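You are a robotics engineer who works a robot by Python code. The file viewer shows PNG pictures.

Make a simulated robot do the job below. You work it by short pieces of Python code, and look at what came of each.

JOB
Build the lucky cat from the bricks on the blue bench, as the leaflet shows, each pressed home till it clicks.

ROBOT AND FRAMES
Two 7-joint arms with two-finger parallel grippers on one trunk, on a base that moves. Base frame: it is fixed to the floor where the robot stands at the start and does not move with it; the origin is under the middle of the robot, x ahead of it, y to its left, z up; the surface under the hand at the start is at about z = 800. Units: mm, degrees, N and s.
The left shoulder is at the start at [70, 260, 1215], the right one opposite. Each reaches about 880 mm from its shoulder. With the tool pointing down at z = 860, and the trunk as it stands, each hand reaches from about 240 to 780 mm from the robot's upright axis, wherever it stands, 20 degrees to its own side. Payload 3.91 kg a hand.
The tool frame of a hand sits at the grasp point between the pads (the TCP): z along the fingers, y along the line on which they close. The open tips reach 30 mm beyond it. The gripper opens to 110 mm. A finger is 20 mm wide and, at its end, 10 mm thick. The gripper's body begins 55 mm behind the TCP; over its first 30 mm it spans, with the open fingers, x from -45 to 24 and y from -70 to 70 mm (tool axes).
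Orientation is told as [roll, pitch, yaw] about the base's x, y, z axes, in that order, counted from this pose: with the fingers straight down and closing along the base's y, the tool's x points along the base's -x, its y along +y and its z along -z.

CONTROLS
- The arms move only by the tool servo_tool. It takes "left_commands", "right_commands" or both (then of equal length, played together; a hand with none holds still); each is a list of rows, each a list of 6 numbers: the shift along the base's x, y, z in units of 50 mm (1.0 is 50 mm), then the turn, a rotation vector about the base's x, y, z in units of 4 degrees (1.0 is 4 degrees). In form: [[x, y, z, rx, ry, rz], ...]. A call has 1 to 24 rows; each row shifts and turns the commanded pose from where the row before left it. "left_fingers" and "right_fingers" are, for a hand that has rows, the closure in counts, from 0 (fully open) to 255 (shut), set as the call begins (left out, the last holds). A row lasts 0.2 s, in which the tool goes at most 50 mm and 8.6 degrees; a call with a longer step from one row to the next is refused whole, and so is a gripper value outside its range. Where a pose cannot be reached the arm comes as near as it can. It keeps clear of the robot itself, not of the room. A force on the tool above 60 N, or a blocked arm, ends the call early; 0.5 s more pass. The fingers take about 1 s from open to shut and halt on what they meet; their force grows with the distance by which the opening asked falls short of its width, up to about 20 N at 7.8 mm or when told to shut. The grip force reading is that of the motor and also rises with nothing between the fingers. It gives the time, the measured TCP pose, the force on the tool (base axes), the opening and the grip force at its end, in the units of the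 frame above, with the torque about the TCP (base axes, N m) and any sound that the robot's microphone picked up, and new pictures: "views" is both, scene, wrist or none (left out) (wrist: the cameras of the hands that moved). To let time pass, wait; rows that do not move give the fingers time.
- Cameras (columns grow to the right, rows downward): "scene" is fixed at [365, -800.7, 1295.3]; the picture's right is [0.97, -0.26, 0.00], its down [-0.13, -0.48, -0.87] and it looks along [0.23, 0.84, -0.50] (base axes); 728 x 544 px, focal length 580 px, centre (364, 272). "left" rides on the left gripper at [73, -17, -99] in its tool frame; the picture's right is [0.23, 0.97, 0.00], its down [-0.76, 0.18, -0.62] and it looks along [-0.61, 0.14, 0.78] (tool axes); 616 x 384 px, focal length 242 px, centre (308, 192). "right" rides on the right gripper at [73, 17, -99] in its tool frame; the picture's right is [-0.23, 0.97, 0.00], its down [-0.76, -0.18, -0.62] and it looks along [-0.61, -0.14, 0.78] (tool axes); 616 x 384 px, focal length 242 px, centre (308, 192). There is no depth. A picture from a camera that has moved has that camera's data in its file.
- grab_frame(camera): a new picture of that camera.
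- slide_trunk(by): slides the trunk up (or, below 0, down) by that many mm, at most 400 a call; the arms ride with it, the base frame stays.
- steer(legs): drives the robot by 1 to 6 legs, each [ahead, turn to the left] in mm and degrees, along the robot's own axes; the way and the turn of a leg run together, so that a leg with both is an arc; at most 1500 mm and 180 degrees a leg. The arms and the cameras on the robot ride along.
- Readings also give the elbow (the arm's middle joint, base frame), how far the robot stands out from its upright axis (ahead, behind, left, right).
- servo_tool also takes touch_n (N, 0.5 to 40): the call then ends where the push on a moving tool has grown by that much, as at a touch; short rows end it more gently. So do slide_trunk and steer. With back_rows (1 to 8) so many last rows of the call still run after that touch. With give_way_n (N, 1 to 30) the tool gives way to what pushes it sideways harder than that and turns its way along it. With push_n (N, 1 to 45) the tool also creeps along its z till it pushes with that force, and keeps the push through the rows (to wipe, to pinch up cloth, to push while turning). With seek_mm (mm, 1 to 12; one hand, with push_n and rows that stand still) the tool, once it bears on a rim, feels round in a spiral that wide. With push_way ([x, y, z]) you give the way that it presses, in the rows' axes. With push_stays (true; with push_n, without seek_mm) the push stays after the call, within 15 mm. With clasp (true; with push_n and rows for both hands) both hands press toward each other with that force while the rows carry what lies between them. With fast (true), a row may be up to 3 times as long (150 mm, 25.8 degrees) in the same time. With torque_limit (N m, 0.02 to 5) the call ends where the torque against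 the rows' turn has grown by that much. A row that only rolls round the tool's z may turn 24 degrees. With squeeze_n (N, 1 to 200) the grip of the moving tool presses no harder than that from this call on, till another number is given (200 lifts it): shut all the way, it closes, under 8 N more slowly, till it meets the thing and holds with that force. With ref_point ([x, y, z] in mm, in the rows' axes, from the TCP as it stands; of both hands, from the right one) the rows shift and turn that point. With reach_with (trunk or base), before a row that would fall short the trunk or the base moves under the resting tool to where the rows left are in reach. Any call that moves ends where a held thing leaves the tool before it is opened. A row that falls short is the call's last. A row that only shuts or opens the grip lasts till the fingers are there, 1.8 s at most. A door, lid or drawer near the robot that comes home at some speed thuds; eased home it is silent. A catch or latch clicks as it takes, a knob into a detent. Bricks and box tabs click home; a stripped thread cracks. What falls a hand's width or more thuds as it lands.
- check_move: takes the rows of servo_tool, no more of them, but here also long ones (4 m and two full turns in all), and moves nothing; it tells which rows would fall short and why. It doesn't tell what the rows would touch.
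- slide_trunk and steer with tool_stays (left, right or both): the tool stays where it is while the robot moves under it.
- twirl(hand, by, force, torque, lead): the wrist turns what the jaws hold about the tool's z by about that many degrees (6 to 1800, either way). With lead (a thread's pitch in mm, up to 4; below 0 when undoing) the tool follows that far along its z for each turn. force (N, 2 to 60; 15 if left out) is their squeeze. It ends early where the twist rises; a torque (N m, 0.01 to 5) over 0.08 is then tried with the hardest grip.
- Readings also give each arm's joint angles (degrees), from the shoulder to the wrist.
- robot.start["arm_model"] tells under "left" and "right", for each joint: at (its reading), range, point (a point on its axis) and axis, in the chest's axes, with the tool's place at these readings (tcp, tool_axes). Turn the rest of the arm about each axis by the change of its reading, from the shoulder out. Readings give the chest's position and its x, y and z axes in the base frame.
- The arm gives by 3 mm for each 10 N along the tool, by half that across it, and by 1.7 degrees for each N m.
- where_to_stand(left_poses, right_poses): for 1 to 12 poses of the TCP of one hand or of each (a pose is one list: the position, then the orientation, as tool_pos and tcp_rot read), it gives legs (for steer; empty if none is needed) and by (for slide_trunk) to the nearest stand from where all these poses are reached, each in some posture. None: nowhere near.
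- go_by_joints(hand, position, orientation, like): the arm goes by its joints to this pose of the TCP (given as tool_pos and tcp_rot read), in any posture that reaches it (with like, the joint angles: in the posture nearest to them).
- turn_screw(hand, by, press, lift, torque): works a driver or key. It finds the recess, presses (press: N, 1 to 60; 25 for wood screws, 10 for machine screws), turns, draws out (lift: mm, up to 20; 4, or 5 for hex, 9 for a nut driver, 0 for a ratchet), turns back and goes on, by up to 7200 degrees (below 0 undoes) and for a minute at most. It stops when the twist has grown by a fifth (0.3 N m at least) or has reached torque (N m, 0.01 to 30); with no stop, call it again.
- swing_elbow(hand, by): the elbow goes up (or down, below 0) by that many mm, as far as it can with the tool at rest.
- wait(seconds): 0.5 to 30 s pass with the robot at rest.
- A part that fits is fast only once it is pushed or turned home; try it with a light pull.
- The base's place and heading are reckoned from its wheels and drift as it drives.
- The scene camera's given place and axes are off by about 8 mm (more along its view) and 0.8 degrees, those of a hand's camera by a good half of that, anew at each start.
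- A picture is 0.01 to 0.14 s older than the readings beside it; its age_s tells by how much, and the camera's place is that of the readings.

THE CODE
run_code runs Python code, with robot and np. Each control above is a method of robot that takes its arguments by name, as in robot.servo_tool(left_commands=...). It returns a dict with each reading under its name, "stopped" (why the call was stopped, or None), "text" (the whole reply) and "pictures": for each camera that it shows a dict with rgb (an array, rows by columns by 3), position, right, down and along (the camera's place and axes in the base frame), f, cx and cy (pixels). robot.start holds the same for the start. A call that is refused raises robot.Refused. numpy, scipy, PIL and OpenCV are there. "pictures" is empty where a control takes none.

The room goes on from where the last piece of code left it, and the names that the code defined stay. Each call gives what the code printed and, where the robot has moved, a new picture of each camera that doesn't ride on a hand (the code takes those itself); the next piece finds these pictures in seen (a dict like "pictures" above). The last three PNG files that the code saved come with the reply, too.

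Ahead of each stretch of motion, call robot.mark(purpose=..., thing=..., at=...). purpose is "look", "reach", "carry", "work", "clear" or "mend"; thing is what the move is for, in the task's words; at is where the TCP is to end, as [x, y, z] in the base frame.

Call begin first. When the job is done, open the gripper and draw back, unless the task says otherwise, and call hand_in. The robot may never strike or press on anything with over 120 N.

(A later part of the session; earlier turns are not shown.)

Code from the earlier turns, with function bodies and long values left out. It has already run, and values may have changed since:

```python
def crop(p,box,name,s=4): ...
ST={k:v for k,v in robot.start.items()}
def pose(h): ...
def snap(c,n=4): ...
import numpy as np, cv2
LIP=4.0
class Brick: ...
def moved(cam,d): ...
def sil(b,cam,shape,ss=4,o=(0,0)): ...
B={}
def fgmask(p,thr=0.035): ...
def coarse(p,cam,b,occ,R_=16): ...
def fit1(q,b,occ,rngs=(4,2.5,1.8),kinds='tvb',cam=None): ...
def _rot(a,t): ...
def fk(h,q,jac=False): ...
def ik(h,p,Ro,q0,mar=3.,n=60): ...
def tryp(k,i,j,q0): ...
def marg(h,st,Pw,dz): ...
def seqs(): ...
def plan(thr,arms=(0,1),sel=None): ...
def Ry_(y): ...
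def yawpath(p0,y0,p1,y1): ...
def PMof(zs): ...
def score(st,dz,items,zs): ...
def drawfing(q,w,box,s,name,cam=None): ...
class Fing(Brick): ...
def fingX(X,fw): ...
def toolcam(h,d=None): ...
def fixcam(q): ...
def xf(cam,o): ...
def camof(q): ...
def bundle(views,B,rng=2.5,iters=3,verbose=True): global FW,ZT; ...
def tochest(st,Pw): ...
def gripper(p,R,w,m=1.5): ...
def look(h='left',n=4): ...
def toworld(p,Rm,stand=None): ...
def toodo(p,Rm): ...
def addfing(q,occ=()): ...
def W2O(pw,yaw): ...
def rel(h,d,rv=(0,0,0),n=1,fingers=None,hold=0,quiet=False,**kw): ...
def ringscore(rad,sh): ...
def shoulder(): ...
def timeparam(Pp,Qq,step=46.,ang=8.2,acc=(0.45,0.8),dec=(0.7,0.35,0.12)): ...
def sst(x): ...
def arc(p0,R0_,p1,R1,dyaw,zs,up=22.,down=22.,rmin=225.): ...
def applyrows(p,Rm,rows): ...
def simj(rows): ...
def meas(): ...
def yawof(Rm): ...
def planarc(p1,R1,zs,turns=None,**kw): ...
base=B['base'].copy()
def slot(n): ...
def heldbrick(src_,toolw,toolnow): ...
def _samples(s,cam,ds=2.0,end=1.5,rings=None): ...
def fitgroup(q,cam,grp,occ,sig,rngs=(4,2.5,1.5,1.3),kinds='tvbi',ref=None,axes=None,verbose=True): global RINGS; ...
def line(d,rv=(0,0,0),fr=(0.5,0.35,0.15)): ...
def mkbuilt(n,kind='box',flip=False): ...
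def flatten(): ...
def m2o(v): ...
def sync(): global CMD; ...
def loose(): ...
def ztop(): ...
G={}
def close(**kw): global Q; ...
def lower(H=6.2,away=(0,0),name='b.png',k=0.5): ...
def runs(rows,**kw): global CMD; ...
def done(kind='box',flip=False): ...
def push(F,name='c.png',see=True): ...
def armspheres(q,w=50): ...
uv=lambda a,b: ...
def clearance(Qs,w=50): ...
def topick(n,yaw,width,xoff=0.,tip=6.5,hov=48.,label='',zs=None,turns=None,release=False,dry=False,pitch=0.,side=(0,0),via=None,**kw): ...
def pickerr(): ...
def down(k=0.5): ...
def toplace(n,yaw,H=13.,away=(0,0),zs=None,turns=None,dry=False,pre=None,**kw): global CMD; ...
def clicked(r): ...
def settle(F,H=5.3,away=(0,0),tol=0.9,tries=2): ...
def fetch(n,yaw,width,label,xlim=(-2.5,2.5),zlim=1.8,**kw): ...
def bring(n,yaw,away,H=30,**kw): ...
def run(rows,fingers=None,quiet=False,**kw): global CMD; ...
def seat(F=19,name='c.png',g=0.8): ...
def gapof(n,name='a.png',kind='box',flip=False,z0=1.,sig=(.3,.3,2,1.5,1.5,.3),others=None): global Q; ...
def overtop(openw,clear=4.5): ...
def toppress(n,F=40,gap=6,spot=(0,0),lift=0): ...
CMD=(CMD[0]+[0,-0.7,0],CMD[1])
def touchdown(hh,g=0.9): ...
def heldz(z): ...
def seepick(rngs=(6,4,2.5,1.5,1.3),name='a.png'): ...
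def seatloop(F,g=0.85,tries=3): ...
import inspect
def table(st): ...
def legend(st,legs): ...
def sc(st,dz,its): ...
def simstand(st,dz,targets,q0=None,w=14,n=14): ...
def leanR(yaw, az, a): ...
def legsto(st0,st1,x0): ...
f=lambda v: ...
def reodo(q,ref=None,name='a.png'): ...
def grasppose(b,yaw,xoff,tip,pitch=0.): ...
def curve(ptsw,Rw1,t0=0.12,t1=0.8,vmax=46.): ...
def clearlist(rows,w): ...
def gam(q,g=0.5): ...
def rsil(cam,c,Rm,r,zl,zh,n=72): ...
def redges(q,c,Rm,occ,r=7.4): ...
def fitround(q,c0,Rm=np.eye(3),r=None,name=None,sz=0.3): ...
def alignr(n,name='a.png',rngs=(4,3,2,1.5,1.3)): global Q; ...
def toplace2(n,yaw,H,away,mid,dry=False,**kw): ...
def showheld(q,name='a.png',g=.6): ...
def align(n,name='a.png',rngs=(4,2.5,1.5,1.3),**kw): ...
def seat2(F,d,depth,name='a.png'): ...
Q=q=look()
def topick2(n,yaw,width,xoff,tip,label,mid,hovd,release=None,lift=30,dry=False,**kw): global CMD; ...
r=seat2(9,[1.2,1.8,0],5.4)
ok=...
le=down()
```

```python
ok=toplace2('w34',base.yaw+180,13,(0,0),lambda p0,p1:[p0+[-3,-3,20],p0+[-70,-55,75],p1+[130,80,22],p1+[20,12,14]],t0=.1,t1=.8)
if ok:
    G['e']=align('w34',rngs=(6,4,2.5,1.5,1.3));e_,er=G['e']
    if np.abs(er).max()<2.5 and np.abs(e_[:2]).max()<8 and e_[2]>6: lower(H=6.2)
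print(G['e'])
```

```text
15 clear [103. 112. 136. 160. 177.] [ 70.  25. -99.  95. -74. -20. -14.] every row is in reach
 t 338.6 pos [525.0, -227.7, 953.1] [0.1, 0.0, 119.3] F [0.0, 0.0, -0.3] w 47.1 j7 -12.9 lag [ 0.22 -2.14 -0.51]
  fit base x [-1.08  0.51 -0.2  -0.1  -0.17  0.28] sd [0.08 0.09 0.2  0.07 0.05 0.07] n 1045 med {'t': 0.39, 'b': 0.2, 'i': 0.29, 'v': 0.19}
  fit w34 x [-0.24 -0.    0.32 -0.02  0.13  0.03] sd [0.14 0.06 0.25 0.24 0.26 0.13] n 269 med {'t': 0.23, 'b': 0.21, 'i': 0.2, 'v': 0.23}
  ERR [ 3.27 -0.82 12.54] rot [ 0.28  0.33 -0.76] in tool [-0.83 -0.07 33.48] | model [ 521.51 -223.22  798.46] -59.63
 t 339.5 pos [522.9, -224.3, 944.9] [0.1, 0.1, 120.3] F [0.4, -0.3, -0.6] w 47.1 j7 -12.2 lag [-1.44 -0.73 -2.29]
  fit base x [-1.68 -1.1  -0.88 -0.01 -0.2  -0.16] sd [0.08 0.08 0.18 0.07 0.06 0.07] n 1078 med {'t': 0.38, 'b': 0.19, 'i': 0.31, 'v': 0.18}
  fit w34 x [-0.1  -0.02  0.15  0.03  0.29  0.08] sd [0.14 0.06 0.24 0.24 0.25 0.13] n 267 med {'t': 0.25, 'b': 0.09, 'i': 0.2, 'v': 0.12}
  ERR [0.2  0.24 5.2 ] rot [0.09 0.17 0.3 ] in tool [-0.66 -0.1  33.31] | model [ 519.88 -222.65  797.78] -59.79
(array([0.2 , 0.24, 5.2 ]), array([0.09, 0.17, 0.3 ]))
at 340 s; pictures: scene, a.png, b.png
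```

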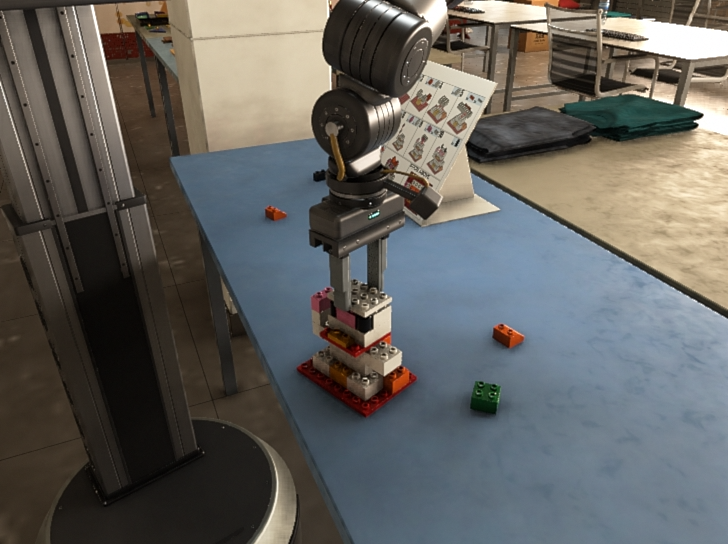

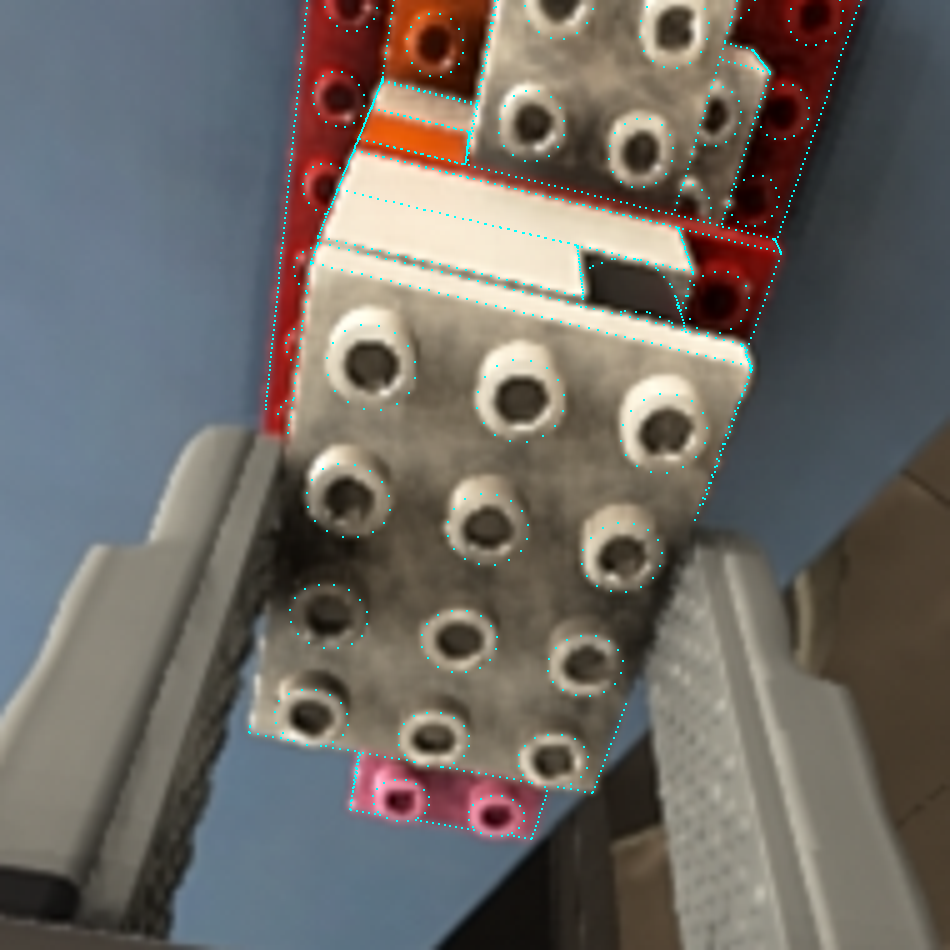

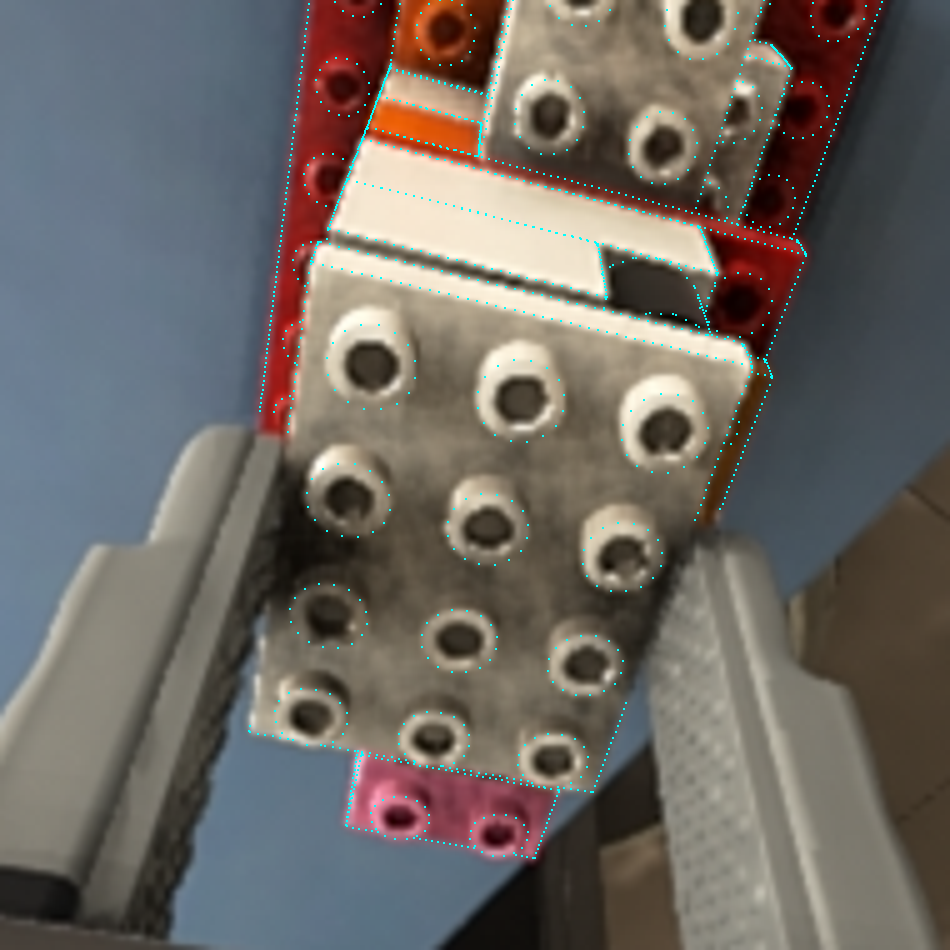

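```python
r=seat(16);print(clicked(r),G['e'])
```

```text
t 341.7 pos [523.5, -225.0, 943.3] [0.1, 0.2, 119.8] F [0.6, -1.1, 0.2] w 47.1 j7 -13.1 lag [-0.38 -1.36 11.65]
   >> stopped in row 9 (left hand): the force on the tool changed by as much as was asked; the commanded pose now lies on the row's line, as far along as th
  fit base x [ 1.61  1.66 -0.39 -0.09 -0.27 -0.11] sd [0.07 0.09 0.15 0.07 0.05 0.07] n 1067 med {'t': 0.35, 'b': 0.23, 'i': 0.3, 'v': 0.23}
  fit w34 x [-0.19 -0.01  0.16 -0.09  0.22  0.05] sd [0.15 0.06 0.26 0.29 0.27 0.14] n 269 med {'t': 0.22, 'b': 0.11, 'i': 0.21, 'v': 0.27}
  ERR [-0.08 -0.3   2.7 ] rot [ 0.19  0.03 -0.08] in tool [-0.76 -0.07 33.32] | model [ 522.23 -223.73  798.27] -59.9
False (array([-0.08, -0.3 ,  2.7 ]), array([ 0.19,  0.03, -0.08]))
at 342 s; pictures: scene, c.png
```

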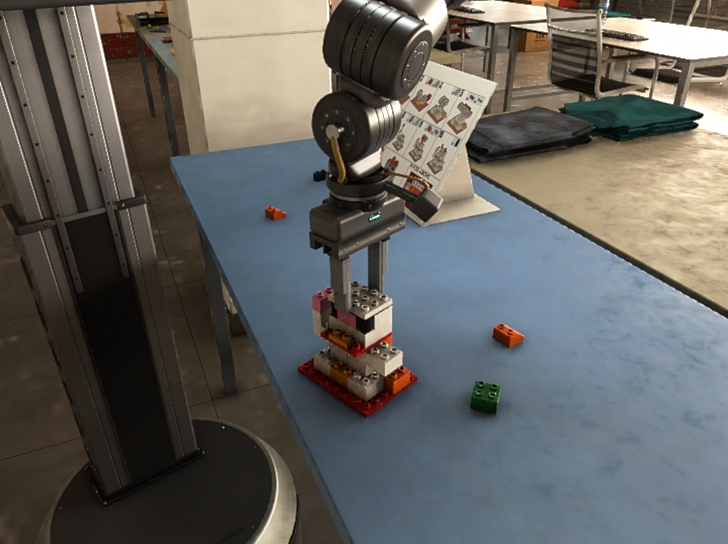

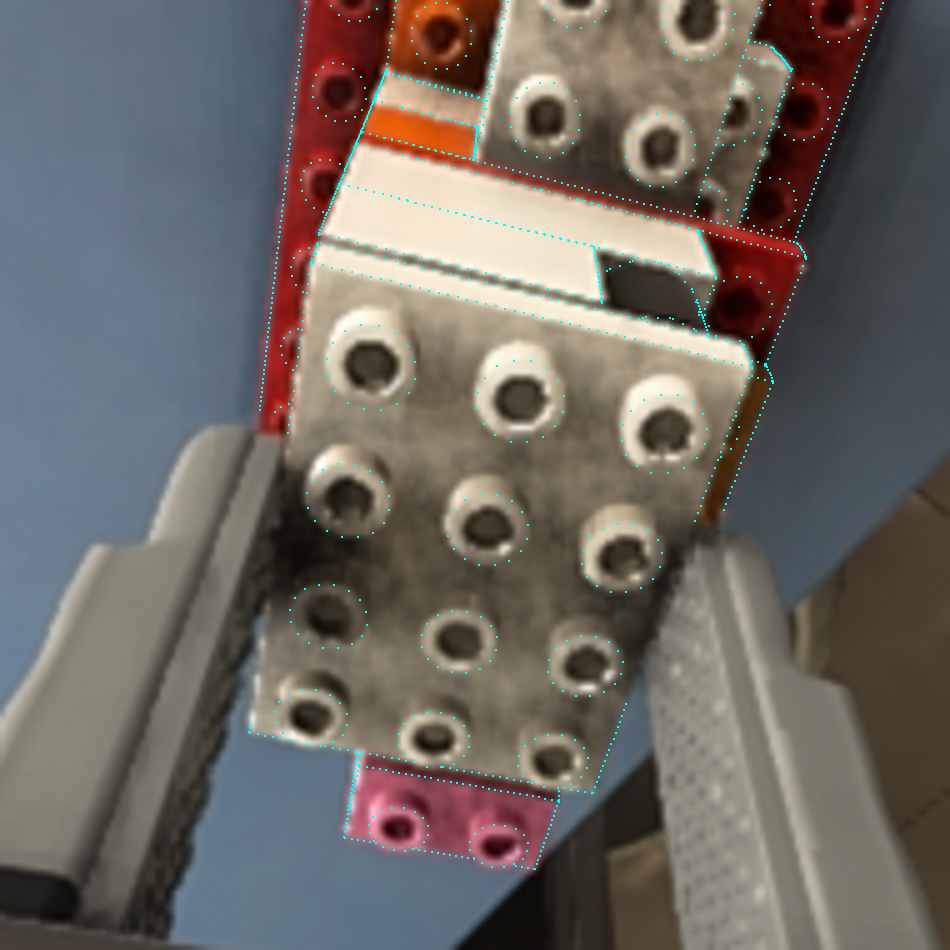

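```python
robot.mark(purpose='work',thing='white 3x4 plate',at=[float(x) for x in CMD[0]+[0,0,8]])
overtop(56,clear=5.0)
e_,er=gapof('w34',z0=2.5)
if np.abs(e_[:2]).max()<1 and np.abs(er).max()<3:
    r=toppress('w34',F=44,gap=22)
    print(gapof('w34',name='b.png',z0=0.5))
    s=snap('scene',8);crop(s,(300,260,420,380),'c.png',7)
```

```text
t 343.0 pos [522.1, -223.8, 955.5] [0.1, 0.2, 119.8] F [0.4, -0.2, 0.3] w 56.1 j7 -11.3 lag [-1.78 -0.16 -0.24]
  fit base x [-0.52 -0.34 -0.32 -0.04 -0.21 -0.04] sd [0.07 0.09 0.16 0.07 0.05 0.06] n 1117 med {'t': 0.35, 'b': 0.19, 'i': 0.28, 'v': 0.2}
  fit w34 x [ 0.   -0.32  0.24  0.11 -0.04 -0.01] sd [0.14 0.06 0.23 0.39 0.26 0.12] n 322 med {'t': 0.19, 'b': 0.21, 'i': 0.25, 'v': 0.07}
  sits w34 [ 0.   -0.32  2.74] [ 0.11 -0.04 -0.01]
  to spot [ 1.1   1.38 -7.84]
Traceback (most recent call last):
  File "code135", line 5, in <module>
    r=toppress('w34',F=44,gap=22)
  File "code66", line 26, in toppress
    r=runs(rows,fingers=cnt(gap),touch_n=F);print('CLICK' if clicked(r) else 'no click');return r
  File "code43", line 3, in runs
    r=run(rows,**kw)
  File "code56", line 6, in run
    r=_run0(rows,fingers,True,**kw)
Refused: 44 is not a number from 0.5 to 40
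at 343 s; pictures: scene, a.png
```

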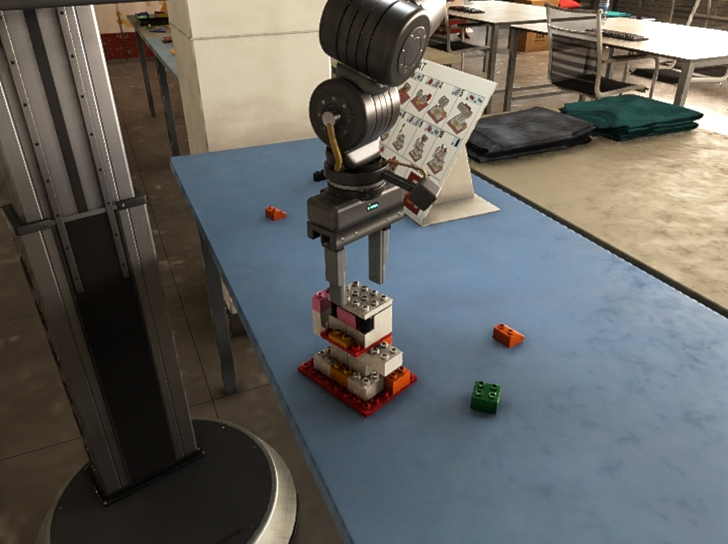

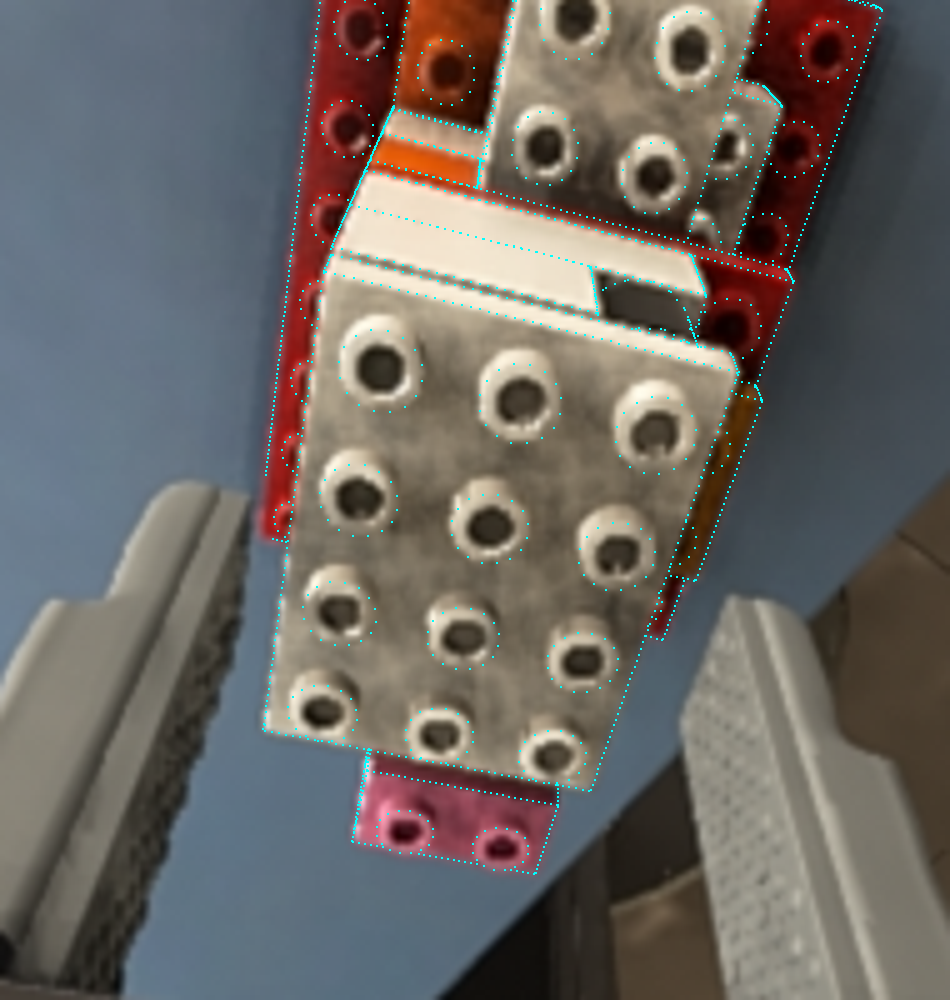

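```python
print(CMD[0],pose('left')[0])
assert np.abs(CMD[0]-pose('left')[0]).max()<3
r=toppress('w34',F=40,gap=22)
print(gapof('w34',name='b.png',z0=0.5))
s=snap('scene',8);crop(s,(300,260,420,380),'c.png',7)
```

```text
[ 523.61 -223.66  955.71] [ 522.1 -223.8  955.5]
  to spot [ 1.1   1.38 -7.84]
 t 346.6 pos [526.0, -228.2, 950.1] [0.0, 0.1, 119.7] F [0.7, -1.7, 3.3] w 22.1 j7 -13.3 lag [ 0.65 -4.26 21.89]
   >> heard: click
   >> stopped in row 13 (left hand): the force on the tool changed by as much as was asked; the commanded pose now lies on the row's line, as far along as t
CLICK
  fit base x [ 1.09 -0.2   0.06 -0.13 -0.23  0.19] sd [0.09 0.1  0.16 0.07 0.06 0.07] n 1052 med {'t': 0.36, 'b': 0.19, 'i': 0.29, 'v': 0.19}
  fit w34 x [ 0.04 -0.24 -0.4   0.02 -0.17 -0.11] sd [0.17 0.12 0.29 0.62 0.3  0.2 ] n 158 med {'t': 0.17, 'b': 0.28, 'i': 0.37, 'v': 0.19}
  sits w34 [ 0.04 -0.24  0.1 ] [ 0.02 -0.17 -0.11]
(array([ 0.04, -0.24,  0.1 ]), array([ 0.02, -0.17, -0.11]))
at 347 s; pictures: scene, b.png, c.png
```

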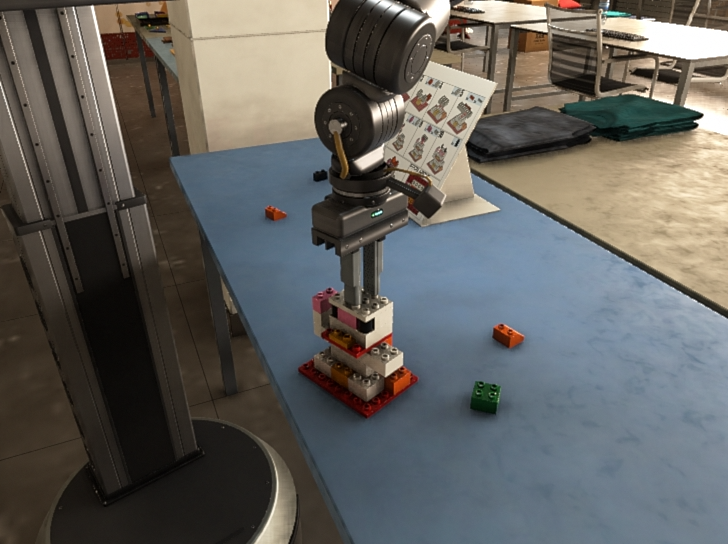

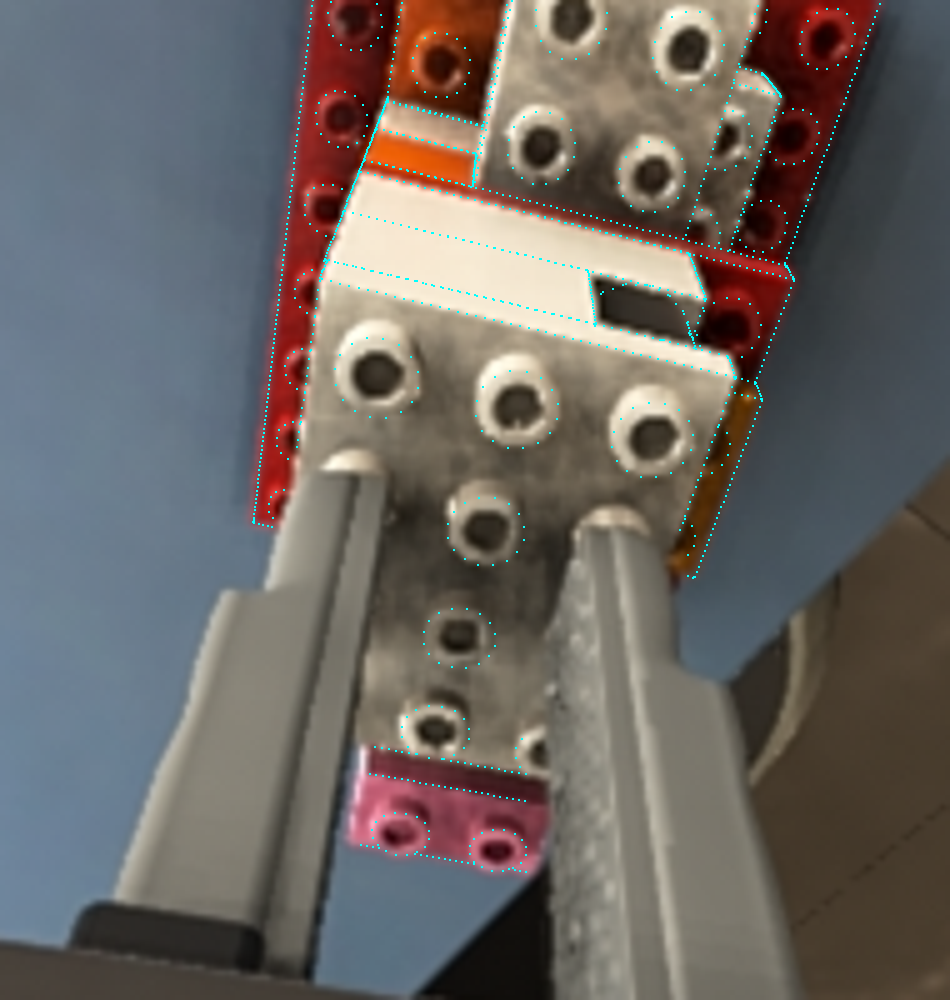

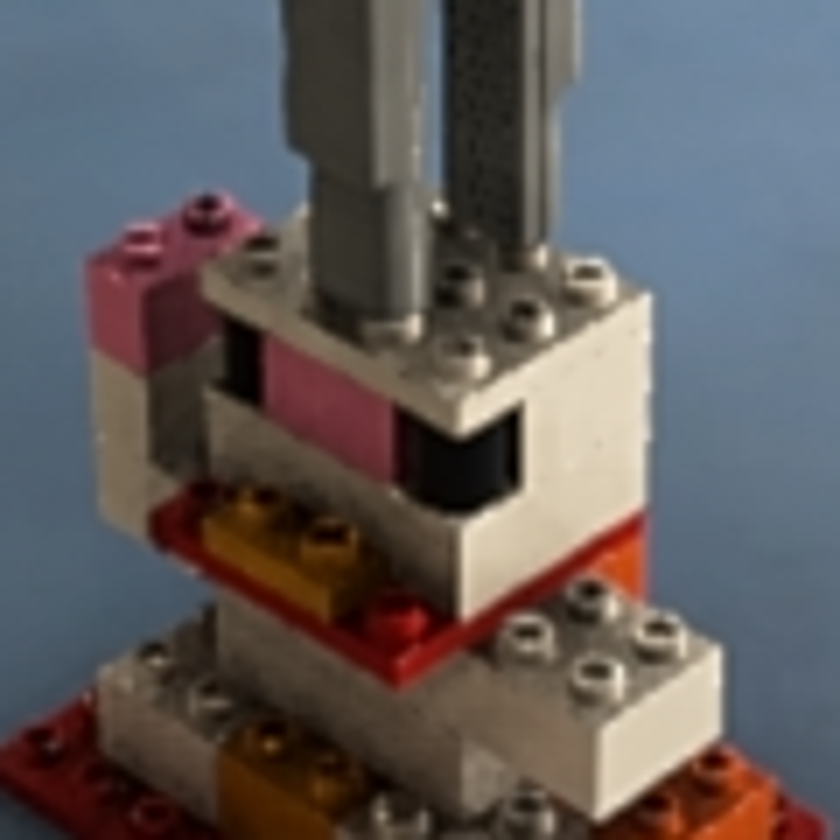

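```python
done();print(B['s_a'].yaw,B['s_b'].yaw)
midA=lambda p0,pw:[p0+[4,14,14],p0+[35,120,20],pw+[75,-220,125],pw+[18,-50,70]]
topick2('s_a',206.5,48,2.0,7.0,'orange slope brick',midA,[0,0,46],lift=20,t0=.05,t1=.85,dry=True)
s=snap('scene',8);crop(s,(250,190,305,235),'a.png',14);crop(s,(480,312,535,357),'b.png',14)
```

```text
26.521270131339513 20.065433026405973
18 clear 174.5 [-29.  64. -87. 127.  46. -52. -37.] every row is in reach
[[ 525. -224.  957.]
 [ 525. -224.  970.]
 [ 529. -212.  984.]
 [ 540. -181.  987.]
 [ 555. -141.  990.]
 [ 562. -100.  990.]
 [ 562.  -59.  987.]
 [ 563.  -18.  982.]
 [ 563.   23.  974.]
 [ 563.   64.  965.]
 [ 562.  105.  956.]
 [ 553.  144.  945.]
 [ 538.  181.  933.]
 [ 523.  218.  920.]
 [ 508.  254.  906.]
 [ 499.  281.  893.]
 [ 493.  297.  885.]
 [ 491.  304.  882.]]
at 347 s; pictures: scene, a.png, b.png
```

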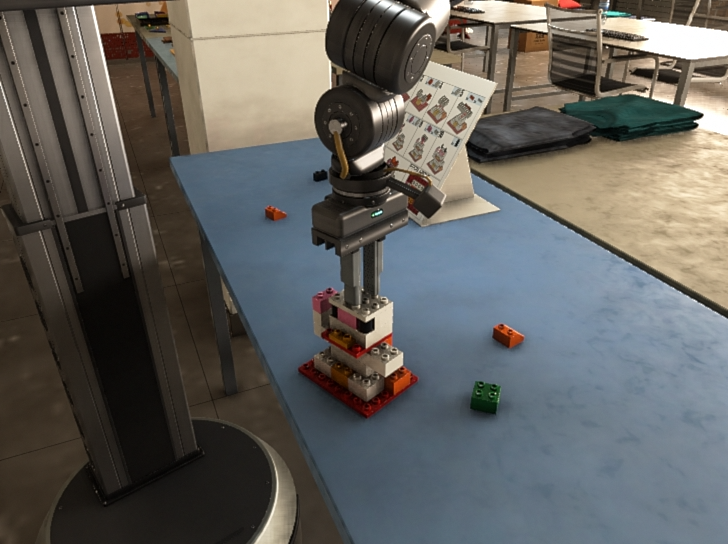

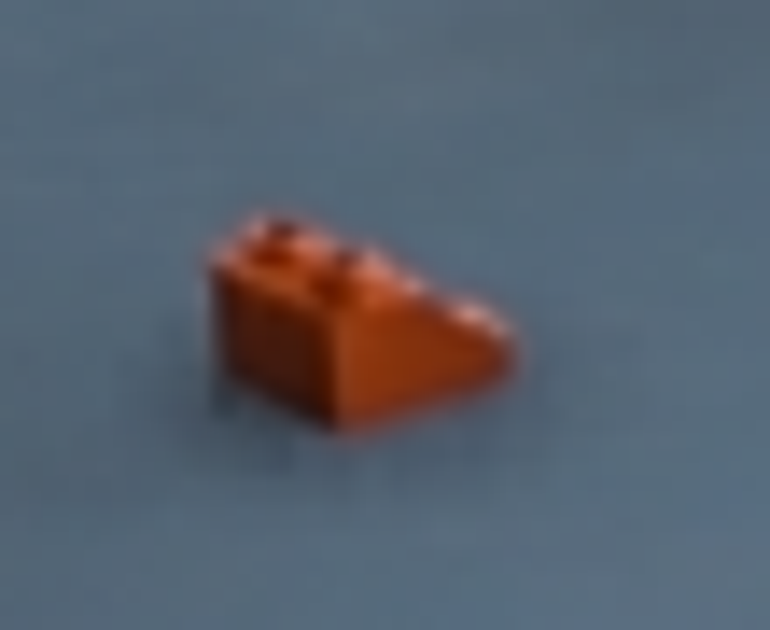

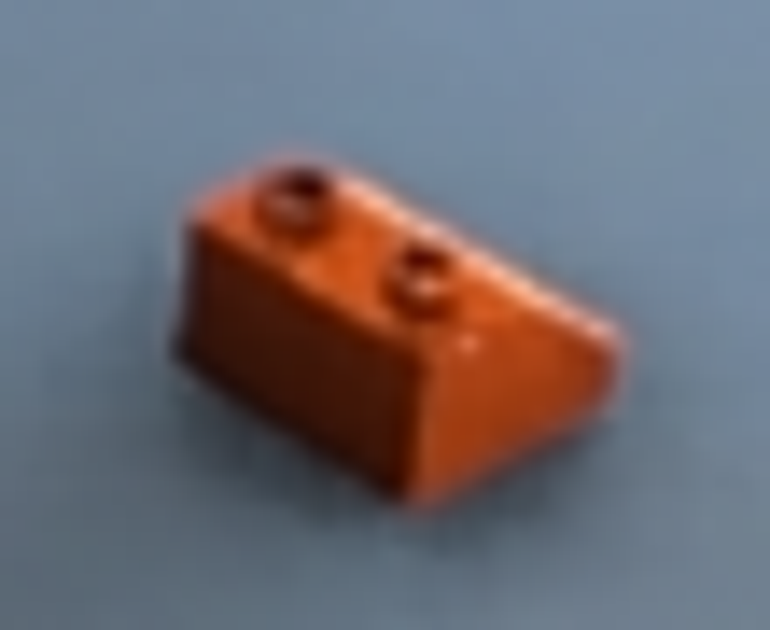

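```python
ok=topick2('s_a',206.5,48,2.0,7.0,'orange slope brick',midA,[0,0,46],lift=20,t0=.05,t1=.85)
print(ok,pickerr(),G['eyaw'],ST['left_joint angles'],ST['left_elbow'])
```

```text
18 clear 174.5 [-29.  64. -87. 127.  46. -52. -37.] every row is in reach
 t 350.7 pos [492.3, 302.2, 878.9] [-0.1, 0.3, -154.2] F [1.1, 0.0, 0.3] w 48.2 j7 -35.0 lag [ 1.58 -2.25 -2.75]
  fit s_a x [ 1.88 -0.57 -0.04 -0.   -0.01  0.64] sd [0.29 0.09 0.52 0.15 0.15 0.46] n 139 med {'t': 0.21, 'b': 0.81, 'i': 0.21, 'v': 0.15}
  brick in tool [ 2.23 -2.03 79.69] yaw err -0.71 world [492.79 310.29 798.61] 27.2
True [ -0.51   2.09 -42.69] -0.7120310224514697 [-18.3, 63.6, -100.4, 125.9, 50.5, -53.4, -35.0] [727.3, 353.9, 1229.5]
at 351 s; pictures: scene, a.png
```

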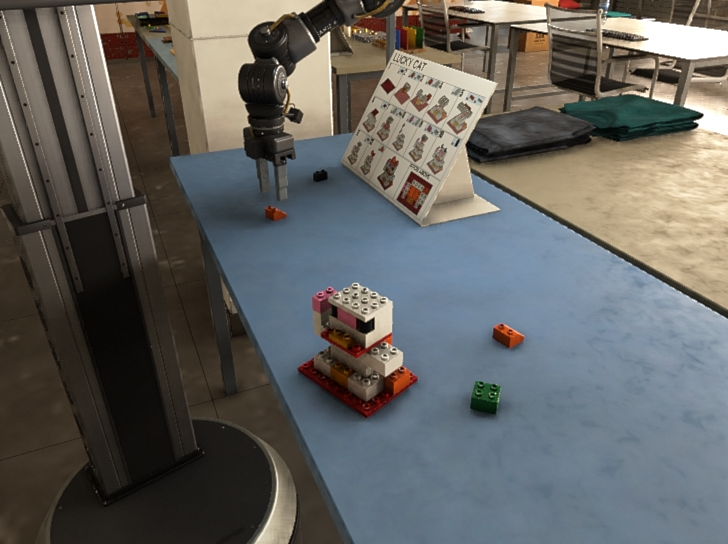

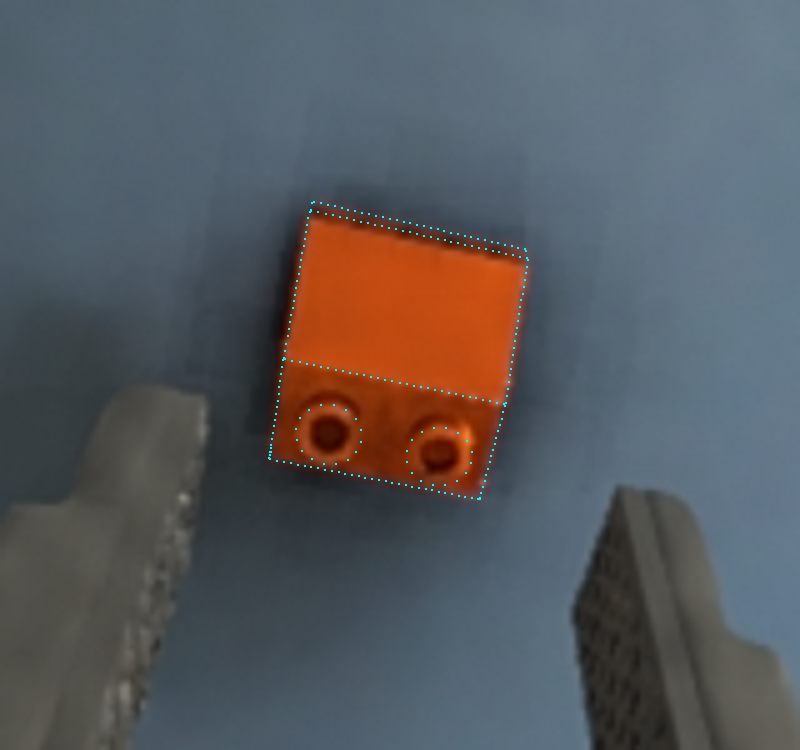

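```python
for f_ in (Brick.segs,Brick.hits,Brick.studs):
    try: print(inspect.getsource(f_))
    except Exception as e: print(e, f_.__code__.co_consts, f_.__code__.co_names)
b=B['s_a'];print(b.__dict__.keys());print(b.segs())
```

```text
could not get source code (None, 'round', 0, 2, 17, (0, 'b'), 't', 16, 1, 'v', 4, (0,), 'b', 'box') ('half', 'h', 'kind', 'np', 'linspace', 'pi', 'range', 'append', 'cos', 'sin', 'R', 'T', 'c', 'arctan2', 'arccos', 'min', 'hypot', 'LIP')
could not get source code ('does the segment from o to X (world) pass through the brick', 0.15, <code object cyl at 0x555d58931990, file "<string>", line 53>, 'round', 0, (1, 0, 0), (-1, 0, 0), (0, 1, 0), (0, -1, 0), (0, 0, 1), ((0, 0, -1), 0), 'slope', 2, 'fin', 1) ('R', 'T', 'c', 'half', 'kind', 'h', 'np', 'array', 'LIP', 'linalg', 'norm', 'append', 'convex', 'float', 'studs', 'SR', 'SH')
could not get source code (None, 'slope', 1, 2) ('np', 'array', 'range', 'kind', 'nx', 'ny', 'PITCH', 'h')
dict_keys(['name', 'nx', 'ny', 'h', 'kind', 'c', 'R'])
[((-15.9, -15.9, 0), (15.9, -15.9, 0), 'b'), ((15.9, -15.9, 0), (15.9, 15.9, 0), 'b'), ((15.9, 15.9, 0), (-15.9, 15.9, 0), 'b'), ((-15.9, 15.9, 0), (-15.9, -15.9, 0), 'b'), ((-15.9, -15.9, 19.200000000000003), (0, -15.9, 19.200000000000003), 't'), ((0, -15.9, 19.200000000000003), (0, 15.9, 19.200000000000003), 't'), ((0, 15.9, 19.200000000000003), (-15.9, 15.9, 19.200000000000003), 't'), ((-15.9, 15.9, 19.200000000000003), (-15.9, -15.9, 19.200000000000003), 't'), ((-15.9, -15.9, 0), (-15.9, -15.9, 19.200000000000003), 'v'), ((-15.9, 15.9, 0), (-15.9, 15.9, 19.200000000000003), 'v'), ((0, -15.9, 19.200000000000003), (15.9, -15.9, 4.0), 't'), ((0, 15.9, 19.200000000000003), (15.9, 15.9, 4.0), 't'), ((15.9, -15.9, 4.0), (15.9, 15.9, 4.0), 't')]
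at 351 s; pictures: none, as the robot has not moved
```

```python
print(Brick.segs.__globals__ is globals(),LIP)
LIP=6.4
seepick((3,2.5,1.5,1.3),'a.png')
le=down()
if abs(le[0])<2.5 and abs(le[1])<4 and abs(le[2])<1.7: close()
else: print('not yet')
```

```text
True 4.0
  fit s_a x [-0.35  0.01 -0.47  0.    0.    0.05] sd [0.21 0.09 0.47 0.15 0.15 0.4 ] n 148 med {'t': 0.15, 'b': 0.53, 'i': 0.31, 'v': 0.21}
  brick in tool [ 1.87 -2.04 80.12] yaw err -0.76 world [492.47 310.14 798.18] 27.2
 t 351.9 pos [492.4, 301.8, 837.3] [-0.1, 0.3, -153.5] F [-0.7, -0.3, 1.1] w 48.2 j7 -23.2 lag [ 1.31 -3.45 -0.82]
  fit s_a x [-0.   -0.33 -0.61  0.   -0.   -0.09] sd [0.21 0.08 0.35 0.15 0.15 0.35] n 149 med {'t': 0.16, 'b': 0.26, 'i': 0.14, 'v': 0.37}
  brick in tool [ 2.24 -2.15 38.71] yaw err -0.16 world [492.61 309.85 798.04] 27.1
  left over [ 0.24 -2.15  1.71]
not yet
at 352 s; pictures: scene, a.png, b.png
```

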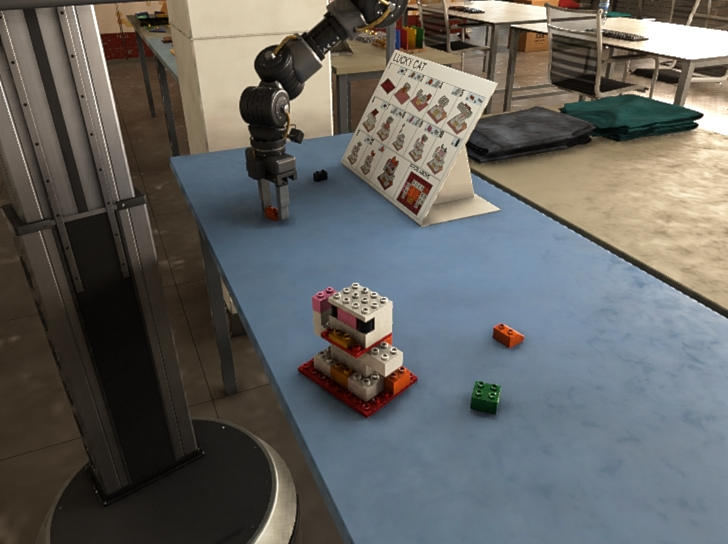

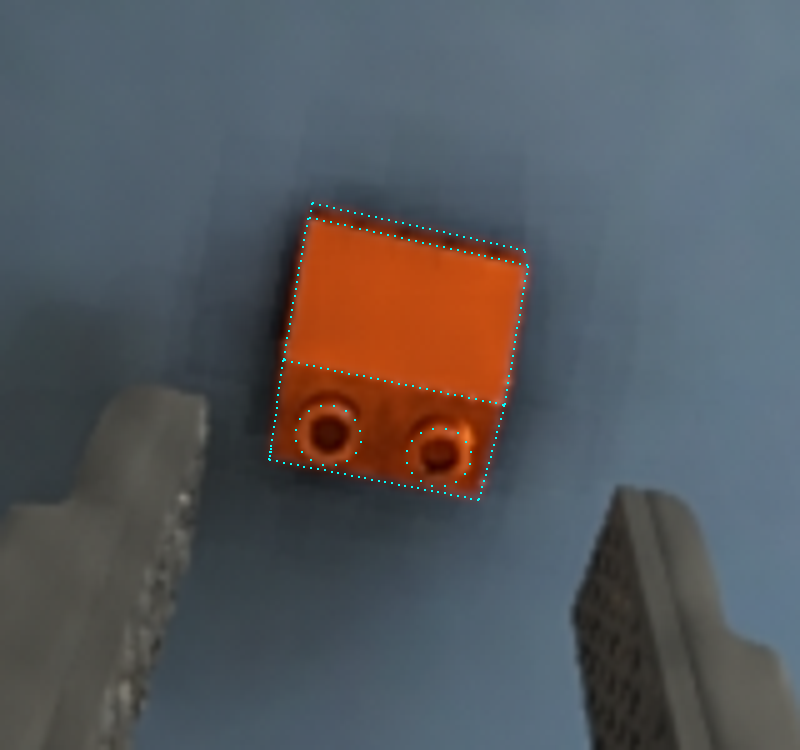

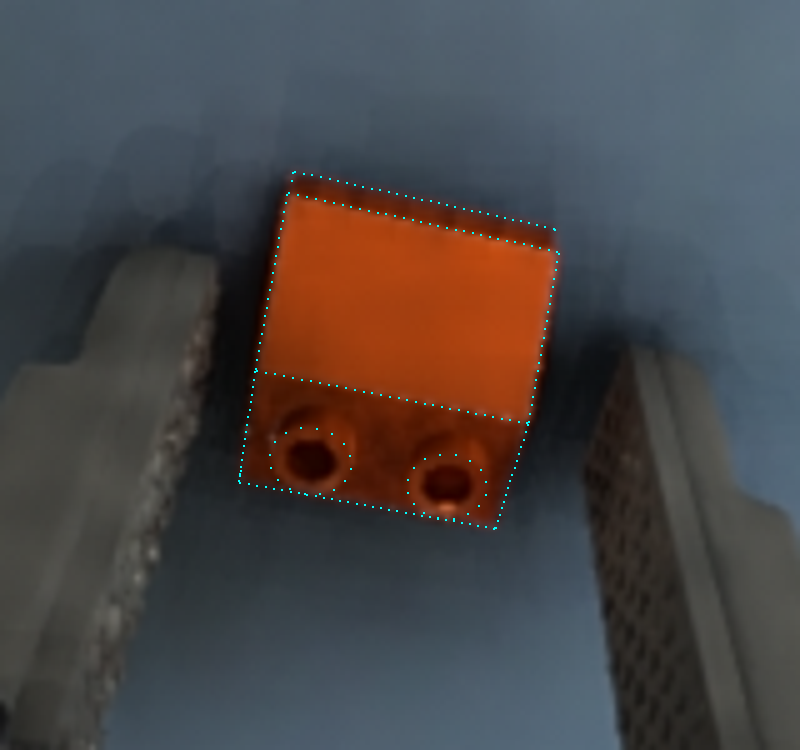

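```python
CMD=(CMD[0]+[1.1,-2.4,-.5],CMD[1]);close()
ok=toplace2('s1',base.yaw+180,13,(0,0),lambda p0,p1:[p0+[2,-5,22],p0+[30,-90,85],p0+[70,-260,135],p1+[30,110,20],p1+[4,14,12]],t0=.12,t1=.85)
if ok:
    G['e']=align('s1',rngs=(6,4,2.5,1.5,1.3));e_,er=G['e']
    if np.abs(er).max()<2.5 and np.abs(e_[:2]).max()<8 and e_[2]>6: lower(H=6.3)
print(G['e'])
```

```text
t 352.9 pos [492.7, 301.3, 837.2] [-0.1, 0.4, -153.6] F [-0.2, 0.1, -0.3] w 30.8 j7 -23.1 lag [ 0.32 -1.1  -0.3 ]
  fit s_a x [-0.29  0.09  0.19  0.02 -0.05 -0.12] sd [0.21 0.13 0.36 0.28 0.57 0.3 ] n 112 med {'t': 0.15, 'b': 0.18, 'i': 0.17}
  held [ 1.94  0.08 38.9 ]
17 clear [165. 168. 170. 174. 176.] [  84.   20. -122.  102.  -58.  -12.   -2.] every row is in reach
 t 357.0 pos [509.8, -215.0, 963.8] [0.3, 0.3, 119.6] F [0.0, 0.6, -0.7] w 30.8 j7 -5.0 lag [ 0.43 -0.29 -1.95]
  fit base x [-0.63 -0.2  -0.79 -0.07 -0.22 -0.12] sd [0.07 0.06 0.19 0.05 0.05 0.07] n 914 med {'t': 0.36, 'b': 0.15, 'i': 0.23, 'v': 0.13}
  fit s_a x [-0.31 -0.04  0.49  0.04  0.78 -0.1 ] sd [0.3  0.13 0.44 0.28 0.65 0.32] n 97 med {'t': 0.23, 'b': 0.29, 'i': 0.13}
  ERR [ 0.84  0.54 11.5 ] rot [-0.34 -0.55  0.22] in tool [ 1.82  0.03 39.37] | model [ 521.77 -225.43  797.92] -59.86
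 t 358.0 pos [510.0, -213.9, 961.4] [0.3, 0.3, 119.2] F [0.3, -0.3, 0.2] w 30.8 j7 -5.8 lag [1.25 0.25 1.14]
  fit base x [-0.64  0.39 -0.54 -0.03 -0.16 -0.01] sd [0.06 0.06 0.18 0.05 0.05 0.06] n 939 med {'t': 0.33, 'b': 0.15, 'i': 0.25, 'v': 0.18}
  fit s_a x [-0.43 -0.01  0.48  0.06  0.33 -0.16] sd [0.28 0.13 0.44 0.28 0.64 0.32] n 108 med {'t': 0.29, 'b': 0.07, 'i': 0.24}
  ERR [0.31 1.08 7.18] rot [-0.29 -0.16 -0.19] in tool [ 1.6   0.05 39.37] | model [ 521.9  -225.    798.16] -59.87
(array([0.31, 1.08, 7.18]), array([-0.29, -0.16, -0.19]))
at 358 s; pictures: scene, a.png, b.png
```

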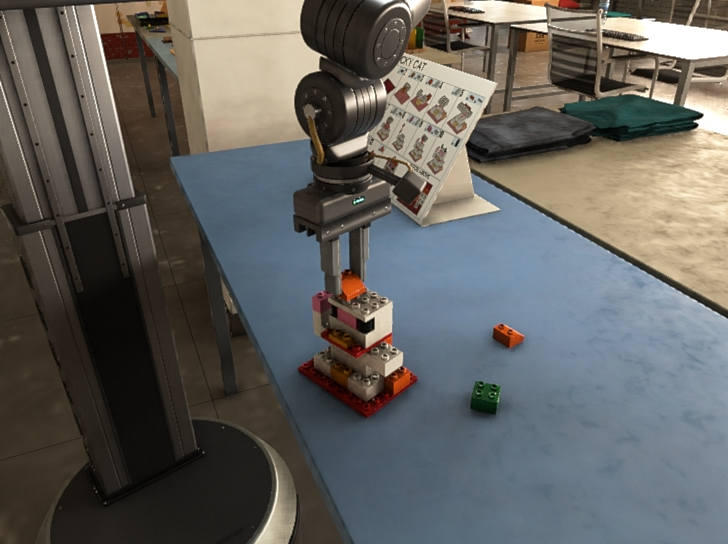

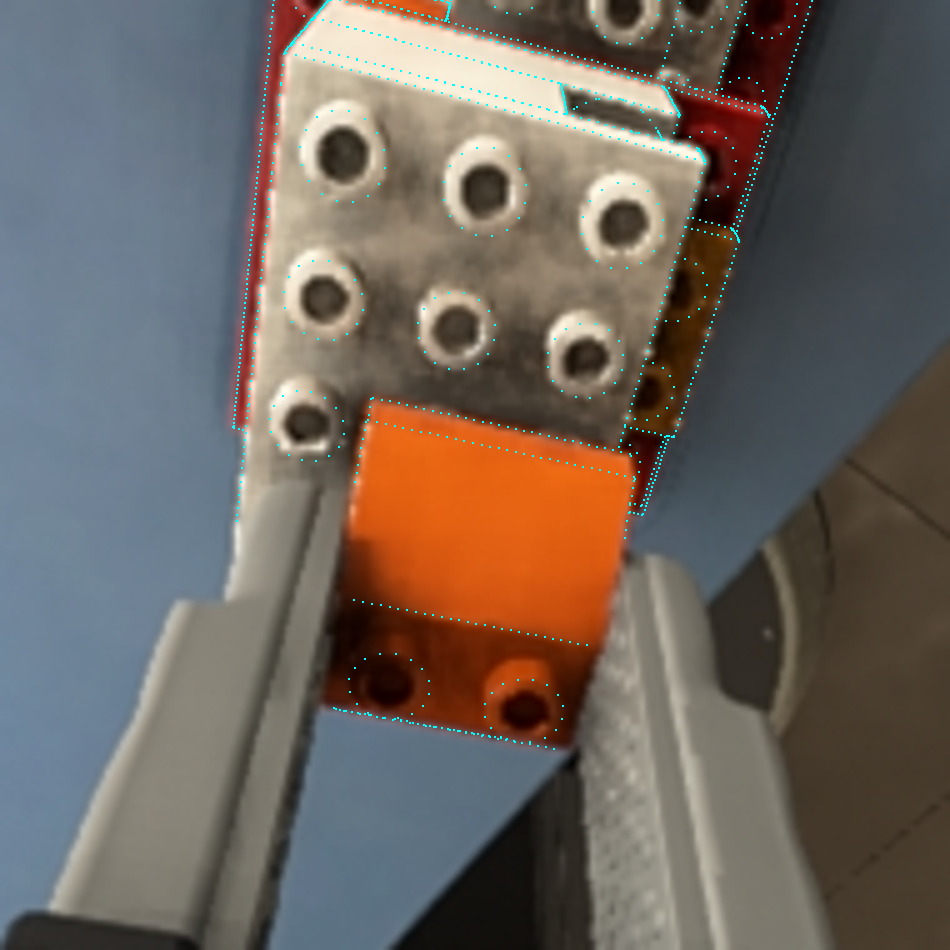

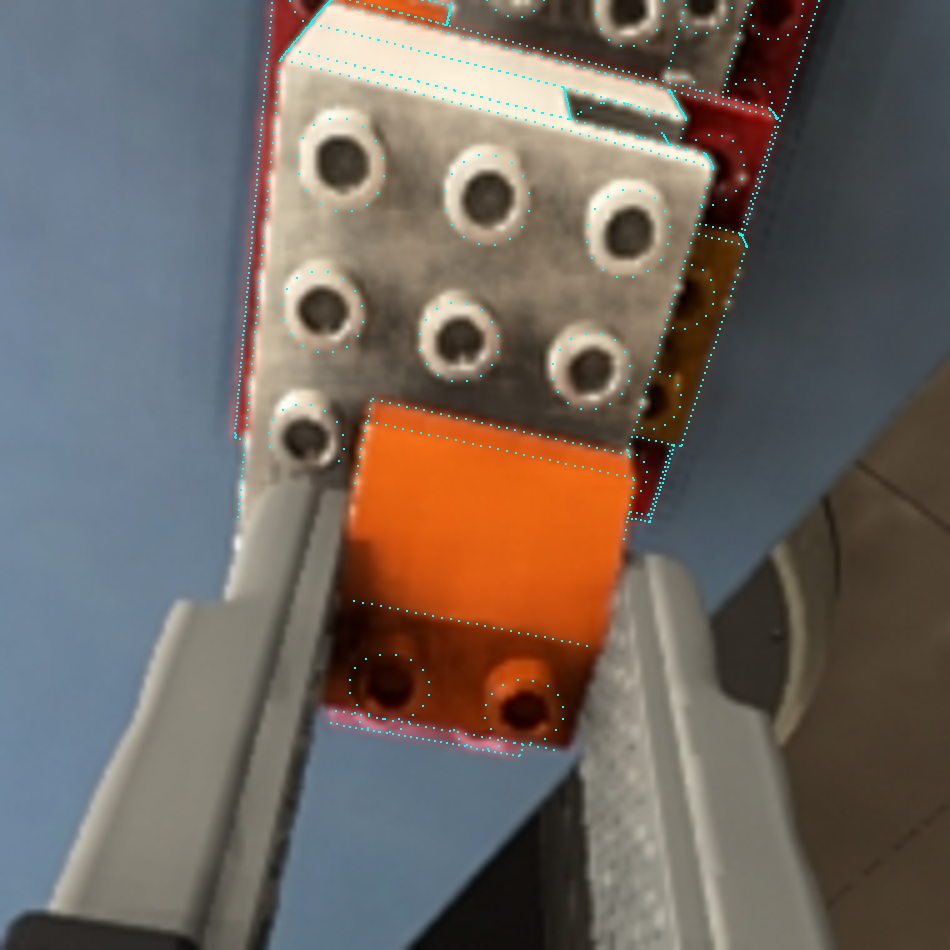

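```python
heldz(38.6);G['e']=(np.array([0.7,1.08,7.7]),G['e'][1]*[1,1,0])
r=seat(15,g=0.85);print(clicked(r),G['e'])
```

```text
held [ 2.13  0.   38.6 ]
 t 359.8 pos [507.2, -213.5, 955.3] [0.0, 0.4, 119.1] F [0.1, 0.9, 3.0] w 30.9 j7 -5.6 lag [-0.65  0.55 11.07]
   >> stopped in row 7 (left hand): the force on the tool changed by as much as was asked; the commanded pose now lies on the row's line, as far along as th
  fit base x [-0.58  0.6  -0.9   0.13 -0.2  -0.19] sd [0.06 0.05 0.18 0.04 0.05 0.06] n 887 med {'t': 0.26, 'i': 0.24, 'b': 0.15, 'v': 0.12}
  fit s_a x [-0.74  0.06  0.79  0.12  0.67 -0.18] sd [0.32 0.15 0.52 0.36 0.7  0.32] n 108 med {'t': 0.24, 'b': 0.08, 'i': 0.25}
  ERR [-0.63 -1.37  3.26] rot [-0.07 -0.61 -0.02] in tool [ 1.56  0.02 39.36] | model [ 522.52 -224.44  797.81] -60.06
False (array([-0.63, -1.37,  3.26]), array([-0.07, -0.61, -0.02]))
at 360 s; pictures: scene, c.png
```

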